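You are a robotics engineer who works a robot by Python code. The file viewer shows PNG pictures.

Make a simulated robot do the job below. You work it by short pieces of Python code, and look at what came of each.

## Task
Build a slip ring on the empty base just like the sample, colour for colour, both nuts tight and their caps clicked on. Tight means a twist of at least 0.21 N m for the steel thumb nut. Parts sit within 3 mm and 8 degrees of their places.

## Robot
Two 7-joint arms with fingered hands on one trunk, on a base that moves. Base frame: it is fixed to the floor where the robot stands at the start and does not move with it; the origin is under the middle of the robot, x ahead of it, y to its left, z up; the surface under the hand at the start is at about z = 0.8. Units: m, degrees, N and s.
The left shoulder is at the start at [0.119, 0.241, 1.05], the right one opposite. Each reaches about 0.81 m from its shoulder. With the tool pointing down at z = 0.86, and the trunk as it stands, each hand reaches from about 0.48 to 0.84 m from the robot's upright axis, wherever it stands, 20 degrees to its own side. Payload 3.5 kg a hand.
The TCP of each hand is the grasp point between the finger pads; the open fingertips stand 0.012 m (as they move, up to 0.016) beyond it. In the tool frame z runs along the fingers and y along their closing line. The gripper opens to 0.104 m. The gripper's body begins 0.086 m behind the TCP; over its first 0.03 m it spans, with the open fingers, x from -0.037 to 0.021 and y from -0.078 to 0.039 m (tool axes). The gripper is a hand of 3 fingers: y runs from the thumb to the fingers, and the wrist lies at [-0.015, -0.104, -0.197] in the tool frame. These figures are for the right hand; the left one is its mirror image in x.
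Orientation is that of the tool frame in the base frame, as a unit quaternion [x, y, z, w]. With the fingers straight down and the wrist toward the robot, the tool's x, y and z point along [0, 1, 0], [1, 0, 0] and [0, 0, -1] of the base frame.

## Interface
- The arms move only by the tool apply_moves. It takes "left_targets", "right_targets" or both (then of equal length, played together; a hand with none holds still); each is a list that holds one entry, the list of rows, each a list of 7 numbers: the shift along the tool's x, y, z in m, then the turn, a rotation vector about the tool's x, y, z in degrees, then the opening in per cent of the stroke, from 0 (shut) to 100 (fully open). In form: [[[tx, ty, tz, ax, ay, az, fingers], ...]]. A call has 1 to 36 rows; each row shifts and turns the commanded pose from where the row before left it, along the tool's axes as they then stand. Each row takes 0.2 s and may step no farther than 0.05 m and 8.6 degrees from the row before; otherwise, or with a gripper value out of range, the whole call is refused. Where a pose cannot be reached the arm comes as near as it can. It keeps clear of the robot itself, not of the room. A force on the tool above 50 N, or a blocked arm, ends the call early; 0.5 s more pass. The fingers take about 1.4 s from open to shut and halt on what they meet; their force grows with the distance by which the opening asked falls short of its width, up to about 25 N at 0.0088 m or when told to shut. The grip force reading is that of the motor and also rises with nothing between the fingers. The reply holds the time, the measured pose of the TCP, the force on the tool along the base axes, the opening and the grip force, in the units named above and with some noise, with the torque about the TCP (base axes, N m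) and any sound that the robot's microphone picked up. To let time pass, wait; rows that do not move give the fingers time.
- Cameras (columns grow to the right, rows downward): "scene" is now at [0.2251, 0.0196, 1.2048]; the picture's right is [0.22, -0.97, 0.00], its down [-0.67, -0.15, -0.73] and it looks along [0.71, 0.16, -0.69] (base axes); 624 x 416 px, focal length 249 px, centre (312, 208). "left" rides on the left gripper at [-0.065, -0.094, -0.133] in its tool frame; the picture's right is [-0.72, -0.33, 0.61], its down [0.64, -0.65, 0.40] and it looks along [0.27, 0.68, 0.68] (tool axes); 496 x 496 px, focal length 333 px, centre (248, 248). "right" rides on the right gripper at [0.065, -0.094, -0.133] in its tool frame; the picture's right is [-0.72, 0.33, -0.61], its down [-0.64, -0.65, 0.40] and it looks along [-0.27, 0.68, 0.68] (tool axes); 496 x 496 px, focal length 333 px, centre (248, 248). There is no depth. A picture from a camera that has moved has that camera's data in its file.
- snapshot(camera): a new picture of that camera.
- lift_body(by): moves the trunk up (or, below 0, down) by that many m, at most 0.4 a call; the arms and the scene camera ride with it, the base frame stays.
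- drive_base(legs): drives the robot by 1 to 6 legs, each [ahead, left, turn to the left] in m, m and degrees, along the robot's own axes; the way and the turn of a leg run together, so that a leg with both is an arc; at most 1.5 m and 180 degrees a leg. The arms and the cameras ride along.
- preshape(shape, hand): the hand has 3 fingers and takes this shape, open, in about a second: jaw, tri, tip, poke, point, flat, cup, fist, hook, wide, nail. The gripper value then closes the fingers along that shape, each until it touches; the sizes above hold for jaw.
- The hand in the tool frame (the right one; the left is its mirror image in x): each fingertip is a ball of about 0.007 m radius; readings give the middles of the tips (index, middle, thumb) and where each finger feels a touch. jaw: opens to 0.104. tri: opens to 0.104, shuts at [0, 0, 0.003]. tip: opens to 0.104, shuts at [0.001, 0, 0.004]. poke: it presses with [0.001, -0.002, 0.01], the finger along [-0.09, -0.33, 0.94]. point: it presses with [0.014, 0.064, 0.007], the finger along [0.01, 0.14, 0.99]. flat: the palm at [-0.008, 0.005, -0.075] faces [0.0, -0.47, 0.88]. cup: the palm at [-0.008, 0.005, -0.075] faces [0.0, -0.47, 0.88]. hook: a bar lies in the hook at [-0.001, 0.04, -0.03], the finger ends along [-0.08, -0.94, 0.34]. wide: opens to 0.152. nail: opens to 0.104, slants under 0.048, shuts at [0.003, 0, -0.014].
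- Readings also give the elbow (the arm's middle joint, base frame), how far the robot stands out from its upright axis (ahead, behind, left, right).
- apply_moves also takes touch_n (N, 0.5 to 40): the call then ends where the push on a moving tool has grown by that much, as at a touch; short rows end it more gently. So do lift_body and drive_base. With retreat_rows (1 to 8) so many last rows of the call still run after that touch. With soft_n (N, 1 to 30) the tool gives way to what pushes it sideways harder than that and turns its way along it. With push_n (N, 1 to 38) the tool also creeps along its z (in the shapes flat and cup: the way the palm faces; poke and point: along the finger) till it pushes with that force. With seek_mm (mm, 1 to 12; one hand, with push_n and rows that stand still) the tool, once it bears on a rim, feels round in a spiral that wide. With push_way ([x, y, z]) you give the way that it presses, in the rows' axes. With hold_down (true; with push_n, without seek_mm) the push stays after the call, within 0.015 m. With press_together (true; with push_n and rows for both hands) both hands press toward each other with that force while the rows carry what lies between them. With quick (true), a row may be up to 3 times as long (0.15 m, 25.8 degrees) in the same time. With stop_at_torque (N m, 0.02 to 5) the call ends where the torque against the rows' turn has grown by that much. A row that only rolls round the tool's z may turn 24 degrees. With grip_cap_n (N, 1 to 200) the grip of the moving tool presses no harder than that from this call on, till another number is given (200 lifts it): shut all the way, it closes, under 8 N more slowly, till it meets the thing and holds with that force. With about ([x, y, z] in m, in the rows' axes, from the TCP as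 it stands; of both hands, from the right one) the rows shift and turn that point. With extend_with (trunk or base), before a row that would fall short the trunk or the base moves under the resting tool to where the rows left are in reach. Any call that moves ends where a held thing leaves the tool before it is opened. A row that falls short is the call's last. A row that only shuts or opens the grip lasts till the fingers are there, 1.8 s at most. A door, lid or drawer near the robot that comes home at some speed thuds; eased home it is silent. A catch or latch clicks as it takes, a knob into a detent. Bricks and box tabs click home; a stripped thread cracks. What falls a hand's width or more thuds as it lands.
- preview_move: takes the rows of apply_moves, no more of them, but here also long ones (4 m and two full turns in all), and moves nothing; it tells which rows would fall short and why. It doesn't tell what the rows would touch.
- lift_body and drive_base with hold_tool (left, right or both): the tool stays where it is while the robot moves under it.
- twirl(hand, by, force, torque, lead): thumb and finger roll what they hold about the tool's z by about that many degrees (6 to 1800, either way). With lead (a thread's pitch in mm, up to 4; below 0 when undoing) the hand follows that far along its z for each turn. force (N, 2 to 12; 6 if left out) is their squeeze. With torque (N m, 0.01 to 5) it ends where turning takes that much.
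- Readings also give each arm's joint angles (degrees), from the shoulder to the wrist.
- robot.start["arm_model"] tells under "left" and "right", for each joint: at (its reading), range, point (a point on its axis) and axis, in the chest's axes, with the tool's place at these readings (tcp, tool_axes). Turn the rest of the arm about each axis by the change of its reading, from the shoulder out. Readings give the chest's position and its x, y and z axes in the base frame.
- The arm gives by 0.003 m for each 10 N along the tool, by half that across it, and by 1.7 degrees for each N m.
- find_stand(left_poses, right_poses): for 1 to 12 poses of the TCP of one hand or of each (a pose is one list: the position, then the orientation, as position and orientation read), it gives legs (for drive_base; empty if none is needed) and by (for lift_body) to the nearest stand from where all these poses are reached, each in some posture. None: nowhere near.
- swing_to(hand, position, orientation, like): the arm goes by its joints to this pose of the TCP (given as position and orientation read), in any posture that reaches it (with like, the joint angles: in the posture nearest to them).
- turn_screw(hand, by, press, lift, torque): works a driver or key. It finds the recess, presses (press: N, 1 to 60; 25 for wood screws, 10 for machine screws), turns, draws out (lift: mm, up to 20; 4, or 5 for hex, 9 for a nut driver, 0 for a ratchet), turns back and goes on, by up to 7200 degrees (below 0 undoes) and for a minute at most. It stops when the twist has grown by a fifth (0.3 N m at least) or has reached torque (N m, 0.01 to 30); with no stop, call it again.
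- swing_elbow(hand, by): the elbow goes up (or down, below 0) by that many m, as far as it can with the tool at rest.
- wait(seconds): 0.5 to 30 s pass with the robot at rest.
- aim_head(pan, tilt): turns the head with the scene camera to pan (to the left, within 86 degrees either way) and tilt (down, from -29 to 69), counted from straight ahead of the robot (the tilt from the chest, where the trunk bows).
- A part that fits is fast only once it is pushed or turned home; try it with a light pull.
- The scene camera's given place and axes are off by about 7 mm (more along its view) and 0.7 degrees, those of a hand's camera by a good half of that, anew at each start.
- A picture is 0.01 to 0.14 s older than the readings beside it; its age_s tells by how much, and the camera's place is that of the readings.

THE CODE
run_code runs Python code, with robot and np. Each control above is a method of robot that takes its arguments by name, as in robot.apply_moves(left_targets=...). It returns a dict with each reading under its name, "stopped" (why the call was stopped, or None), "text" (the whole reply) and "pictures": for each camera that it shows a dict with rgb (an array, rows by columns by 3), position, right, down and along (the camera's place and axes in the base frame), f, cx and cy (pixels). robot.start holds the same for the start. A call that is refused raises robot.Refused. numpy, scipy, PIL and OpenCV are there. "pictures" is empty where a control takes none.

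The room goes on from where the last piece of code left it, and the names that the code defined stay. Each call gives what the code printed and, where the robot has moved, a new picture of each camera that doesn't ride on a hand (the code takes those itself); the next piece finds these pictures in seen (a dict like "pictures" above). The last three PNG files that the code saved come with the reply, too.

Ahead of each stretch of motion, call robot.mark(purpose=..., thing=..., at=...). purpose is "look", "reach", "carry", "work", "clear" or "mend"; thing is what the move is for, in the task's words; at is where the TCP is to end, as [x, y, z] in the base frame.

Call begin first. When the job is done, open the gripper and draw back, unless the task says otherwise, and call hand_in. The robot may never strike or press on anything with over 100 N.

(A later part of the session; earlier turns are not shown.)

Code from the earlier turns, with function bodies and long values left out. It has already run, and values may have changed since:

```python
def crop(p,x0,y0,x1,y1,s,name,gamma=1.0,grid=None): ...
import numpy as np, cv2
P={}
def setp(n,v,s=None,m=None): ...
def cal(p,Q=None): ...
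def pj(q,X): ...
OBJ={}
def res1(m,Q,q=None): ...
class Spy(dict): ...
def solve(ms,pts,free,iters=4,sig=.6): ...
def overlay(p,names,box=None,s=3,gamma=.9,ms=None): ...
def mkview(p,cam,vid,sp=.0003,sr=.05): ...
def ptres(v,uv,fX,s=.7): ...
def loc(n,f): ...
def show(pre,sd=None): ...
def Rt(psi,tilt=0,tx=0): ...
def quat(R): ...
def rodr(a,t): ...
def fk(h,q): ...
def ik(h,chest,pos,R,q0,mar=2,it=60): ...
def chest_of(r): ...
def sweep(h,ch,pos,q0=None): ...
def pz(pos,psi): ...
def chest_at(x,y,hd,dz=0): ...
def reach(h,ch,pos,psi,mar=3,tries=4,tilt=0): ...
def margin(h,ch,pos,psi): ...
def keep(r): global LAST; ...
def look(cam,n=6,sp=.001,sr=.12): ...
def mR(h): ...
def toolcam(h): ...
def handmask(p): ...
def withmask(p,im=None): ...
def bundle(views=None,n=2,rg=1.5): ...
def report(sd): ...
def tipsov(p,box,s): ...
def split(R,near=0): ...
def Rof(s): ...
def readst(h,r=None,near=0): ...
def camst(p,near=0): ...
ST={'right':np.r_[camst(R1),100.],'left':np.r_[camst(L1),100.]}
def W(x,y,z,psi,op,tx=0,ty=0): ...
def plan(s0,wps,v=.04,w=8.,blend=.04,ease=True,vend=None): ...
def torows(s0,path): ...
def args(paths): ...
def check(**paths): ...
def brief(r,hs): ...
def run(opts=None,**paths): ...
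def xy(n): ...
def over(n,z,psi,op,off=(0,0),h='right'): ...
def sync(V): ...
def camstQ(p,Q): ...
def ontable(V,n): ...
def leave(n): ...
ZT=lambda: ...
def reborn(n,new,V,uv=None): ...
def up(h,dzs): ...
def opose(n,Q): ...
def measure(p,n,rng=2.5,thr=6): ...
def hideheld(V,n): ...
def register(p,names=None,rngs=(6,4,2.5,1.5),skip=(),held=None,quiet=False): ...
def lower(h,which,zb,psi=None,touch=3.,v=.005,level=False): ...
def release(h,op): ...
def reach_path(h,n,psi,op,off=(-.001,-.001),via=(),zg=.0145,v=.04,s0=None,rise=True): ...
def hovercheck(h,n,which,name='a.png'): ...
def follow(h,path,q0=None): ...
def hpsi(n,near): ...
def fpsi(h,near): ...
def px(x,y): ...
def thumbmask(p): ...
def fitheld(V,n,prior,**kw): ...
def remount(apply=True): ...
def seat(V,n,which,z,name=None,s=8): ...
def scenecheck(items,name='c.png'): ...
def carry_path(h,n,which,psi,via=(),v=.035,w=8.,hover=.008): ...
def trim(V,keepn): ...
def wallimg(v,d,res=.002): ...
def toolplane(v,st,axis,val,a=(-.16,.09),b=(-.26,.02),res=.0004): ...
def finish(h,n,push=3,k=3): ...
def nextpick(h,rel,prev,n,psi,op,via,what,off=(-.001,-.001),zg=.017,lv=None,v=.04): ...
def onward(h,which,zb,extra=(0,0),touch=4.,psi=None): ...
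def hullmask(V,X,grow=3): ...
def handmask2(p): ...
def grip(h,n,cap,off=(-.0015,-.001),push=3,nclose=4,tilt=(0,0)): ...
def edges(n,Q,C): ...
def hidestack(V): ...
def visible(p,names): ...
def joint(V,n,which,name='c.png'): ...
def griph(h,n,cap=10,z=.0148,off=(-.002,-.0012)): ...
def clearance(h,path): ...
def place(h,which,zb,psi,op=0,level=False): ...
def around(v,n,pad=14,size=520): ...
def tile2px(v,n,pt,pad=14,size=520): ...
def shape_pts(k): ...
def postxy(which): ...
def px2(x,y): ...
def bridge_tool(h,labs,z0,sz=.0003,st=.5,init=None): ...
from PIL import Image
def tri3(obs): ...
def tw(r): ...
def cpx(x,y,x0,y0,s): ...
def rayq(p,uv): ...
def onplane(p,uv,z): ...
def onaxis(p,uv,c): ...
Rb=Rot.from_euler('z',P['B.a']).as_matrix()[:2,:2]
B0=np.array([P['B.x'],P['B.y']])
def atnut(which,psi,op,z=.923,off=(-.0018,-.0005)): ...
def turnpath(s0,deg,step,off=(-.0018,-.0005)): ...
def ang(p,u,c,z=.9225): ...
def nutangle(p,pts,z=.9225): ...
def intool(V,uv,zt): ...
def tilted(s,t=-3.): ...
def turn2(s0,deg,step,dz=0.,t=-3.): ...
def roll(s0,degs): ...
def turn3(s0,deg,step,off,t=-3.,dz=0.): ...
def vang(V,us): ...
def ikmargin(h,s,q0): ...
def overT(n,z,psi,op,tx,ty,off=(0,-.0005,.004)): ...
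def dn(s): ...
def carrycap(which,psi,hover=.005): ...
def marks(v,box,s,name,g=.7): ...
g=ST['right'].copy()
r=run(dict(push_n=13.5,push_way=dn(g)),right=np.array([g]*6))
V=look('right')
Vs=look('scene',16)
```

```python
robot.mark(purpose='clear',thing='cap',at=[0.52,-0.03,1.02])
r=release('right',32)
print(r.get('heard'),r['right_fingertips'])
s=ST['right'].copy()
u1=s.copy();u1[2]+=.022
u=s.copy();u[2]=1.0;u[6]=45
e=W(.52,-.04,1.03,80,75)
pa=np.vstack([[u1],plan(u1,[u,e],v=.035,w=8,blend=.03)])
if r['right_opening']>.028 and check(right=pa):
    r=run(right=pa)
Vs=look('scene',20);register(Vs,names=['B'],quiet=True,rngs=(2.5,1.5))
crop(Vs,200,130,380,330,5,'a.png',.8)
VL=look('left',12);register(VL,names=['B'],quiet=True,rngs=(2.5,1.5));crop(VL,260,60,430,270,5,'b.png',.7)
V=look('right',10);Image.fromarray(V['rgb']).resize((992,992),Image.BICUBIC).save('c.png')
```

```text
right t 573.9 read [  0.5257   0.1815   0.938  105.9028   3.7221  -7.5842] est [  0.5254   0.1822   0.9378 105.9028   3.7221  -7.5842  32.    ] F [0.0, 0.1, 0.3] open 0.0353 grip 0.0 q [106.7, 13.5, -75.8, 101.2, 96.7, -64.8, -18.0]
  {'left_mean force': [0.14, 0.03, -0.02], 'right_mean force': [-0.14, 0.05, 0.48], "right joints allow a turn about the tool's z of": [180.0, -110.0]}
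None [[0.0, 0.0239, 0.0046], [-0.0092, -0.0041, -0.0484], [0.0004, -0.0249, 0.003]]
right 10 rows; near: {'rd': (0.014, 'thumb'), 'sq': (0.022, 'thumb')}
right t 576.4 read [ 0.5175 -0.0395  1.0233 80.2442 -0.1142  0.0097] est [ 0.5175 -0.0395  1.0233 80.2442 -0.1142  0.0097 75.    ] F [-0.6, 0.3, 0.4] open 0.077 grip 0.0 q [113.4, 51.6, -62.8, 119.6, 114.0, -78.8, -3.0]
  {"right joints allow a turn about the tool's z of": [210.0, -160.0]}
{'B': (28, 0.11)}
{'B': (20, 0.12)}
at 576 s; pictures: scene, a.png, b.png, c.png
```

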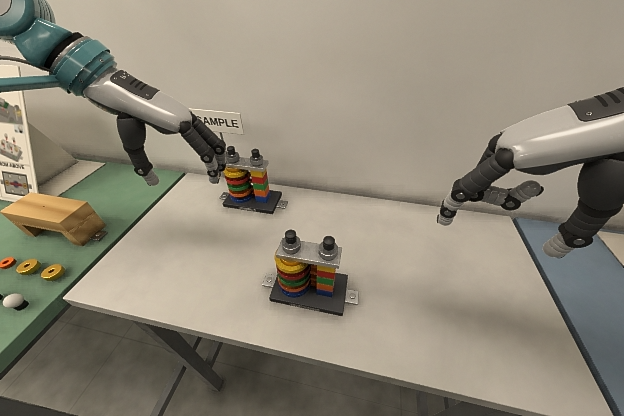

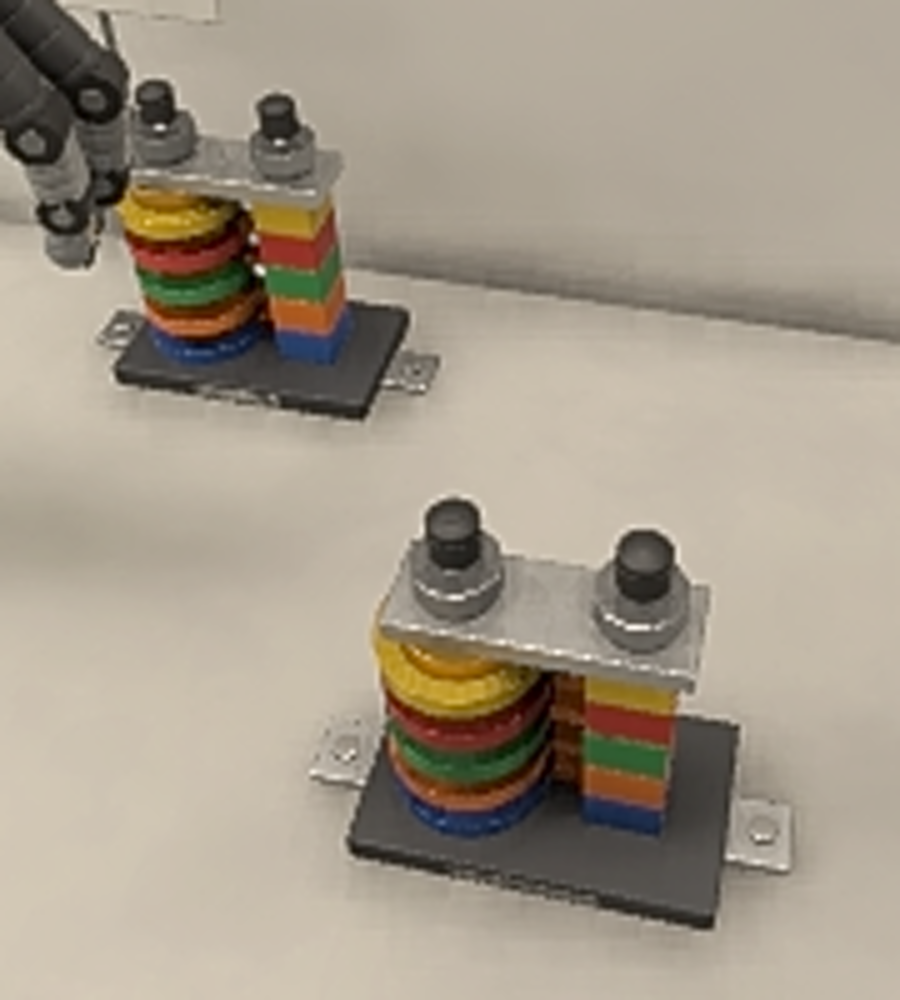

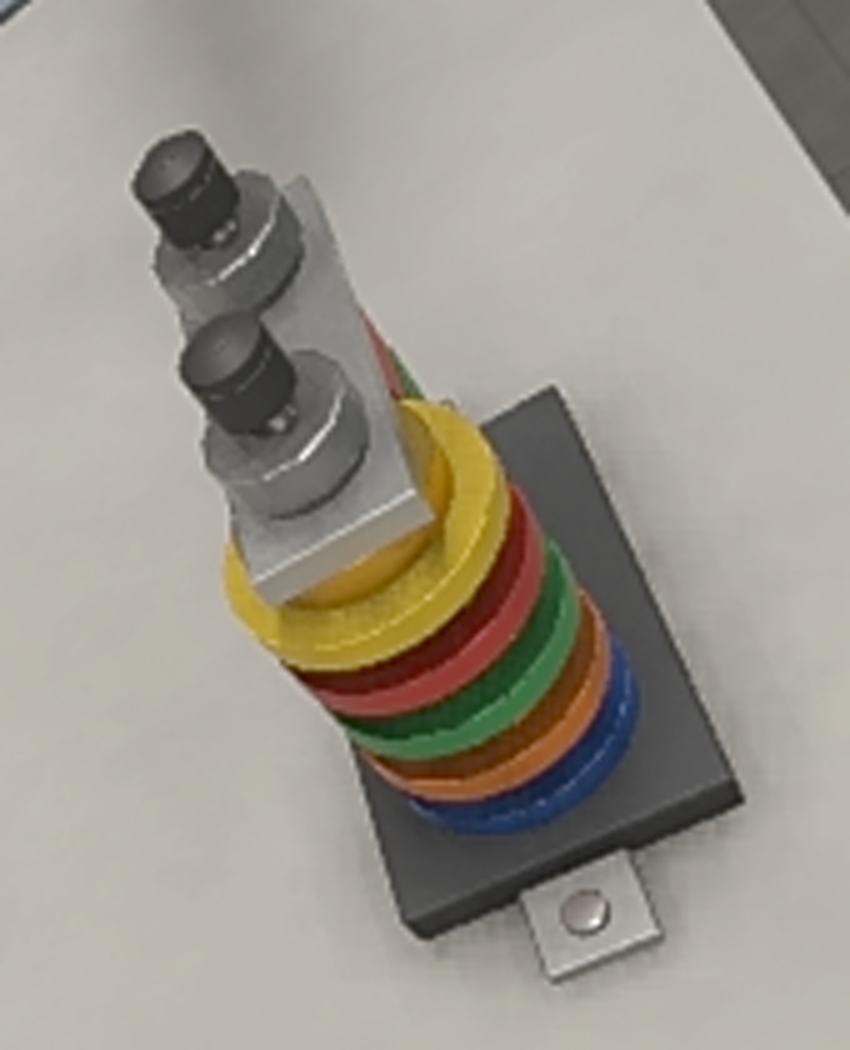

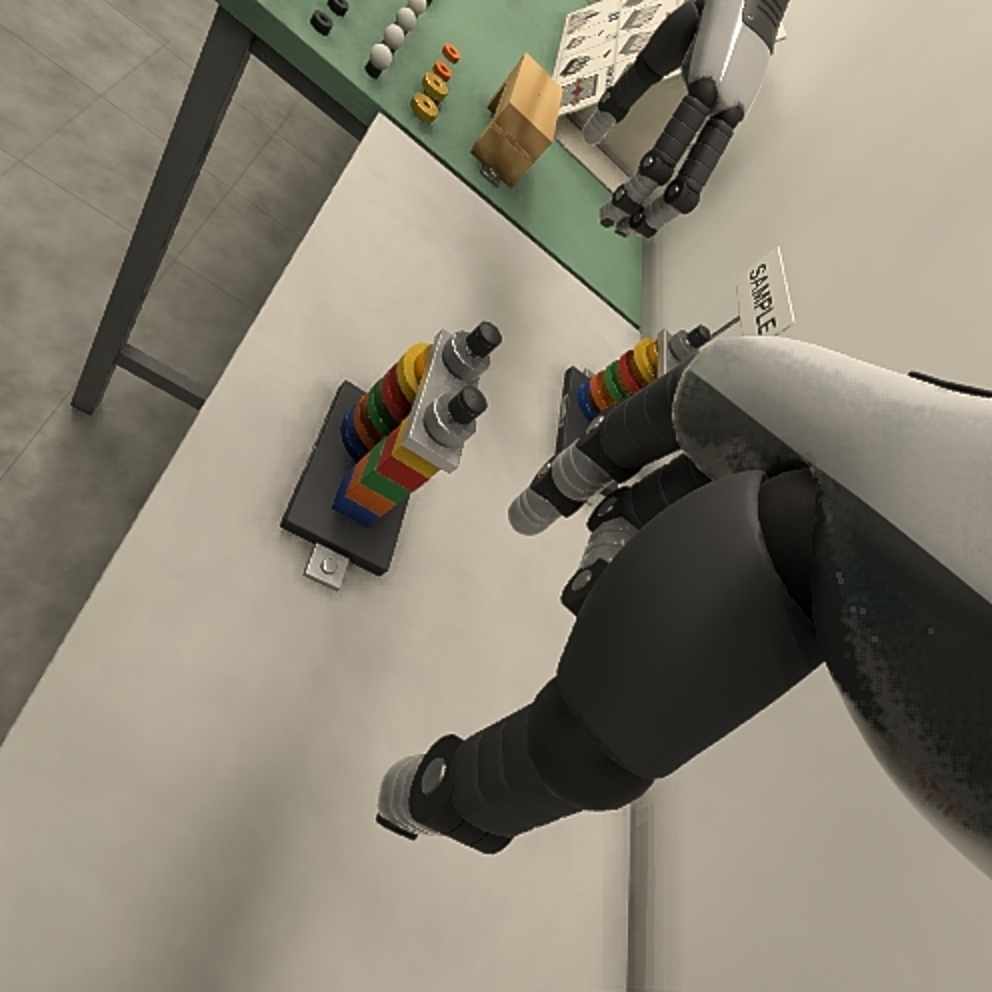

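```python
register(V,names=['B'],quiet=True,rngs=(4,2.5,1.5))
for w in('rd','sq'):
    OBJ['H']='cap';c=postxy(w)
    for k,v,s in(('x',c[0],.002),('y',c[1],.002),('z',.927,.003),('a',0,.01),('tx',0,.05),('ty',0,.05)): setp('H.'+k,v,s)
    for v in(Vs,VL,V): v['hide']={}
    for rg in(3,2,1.5):
        ms=[measure(v,'H',rg) for v in(Vs,VL,V)]
        sd=solve(ms,[],lambda k:k in('H.x','H.y','H.z','H.tx','H.ty'),3)
    print(w,'cap offset mm',np.round((xy('H')-c)*1e3,1),'top',round(P['H.z']+P['cap.h'],4),'tilt',np.round(np.degrees([P['H.tx'],P['H.ty']]),1),[len(m['i']) for m in ms])
for u in[(412,490),(253,585),(303,177)]:
    X=onplane(VL,cpx(*u,260,60,5),.9095);print('bridge corner mm',np.round(Rb.T@(X[:2]-B0)*1e3,1))
ims=[]
for v,box,s in((Vs,(255,220,365,325),8),(V,(130,150,260,300),6)):
    im=crop(v,*box,s,None,.75).copy();q=cal(v)
    for w in('rd','sq'):
        for rr,z in((.0136,.9225),(.0077,.9395)):
            for t in np.linspace(0,2*np.pi,24,endpoint=False):
                u=pj(q,np.r_[postxy(w)+rr*np.array([np.cos(t),np.sin(t)]),z]);cv2.circle(im,(int((u[0]-box[0]+.5)*s),int((u[1]-box[1]+.5)*s)),1,(0,255,255),-1)
    ims.append(im)
Image.fromarray(ims[0]).save('a.png');Image.fromarray(ims[1]).save('b.png')
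```

```text
{'B': (21, 0.12)}
rd cap offset mm [-0.1 -0.2] top 0.9406 tilt [-1.  -0.3] [30, 27, 30]
sq cap offset mm [-0.1 -0.2] top 0.9407 tilt [-0.6 -0.4] [29, 30, 29]
bridge corner mm [-15.5  46.1]
bridge corner mm [15.5 47. ]
bridge corner mm [-15.9 -47. ]
at 576 s; pictures: a.png, b.png
```

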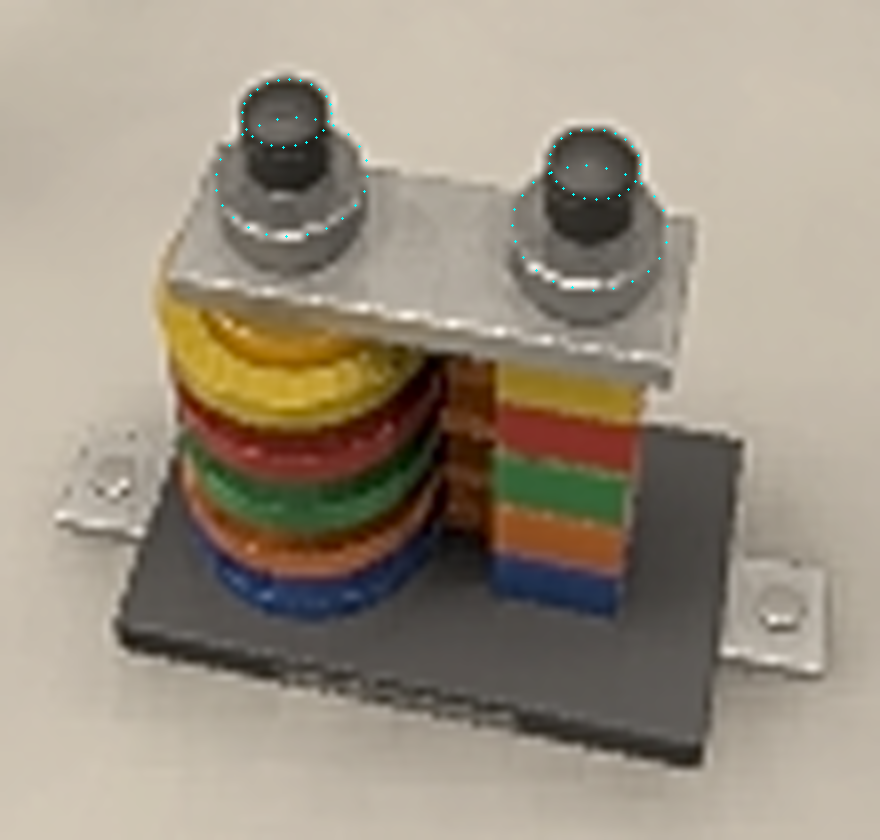

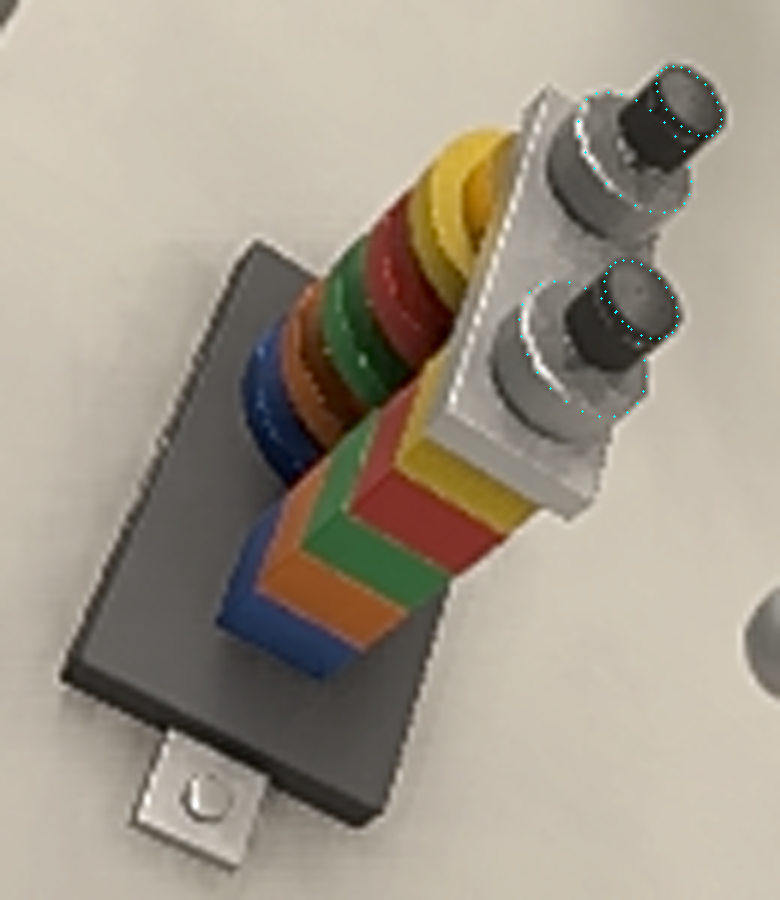

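Request:
hand_in()

```text
Handed in.
```

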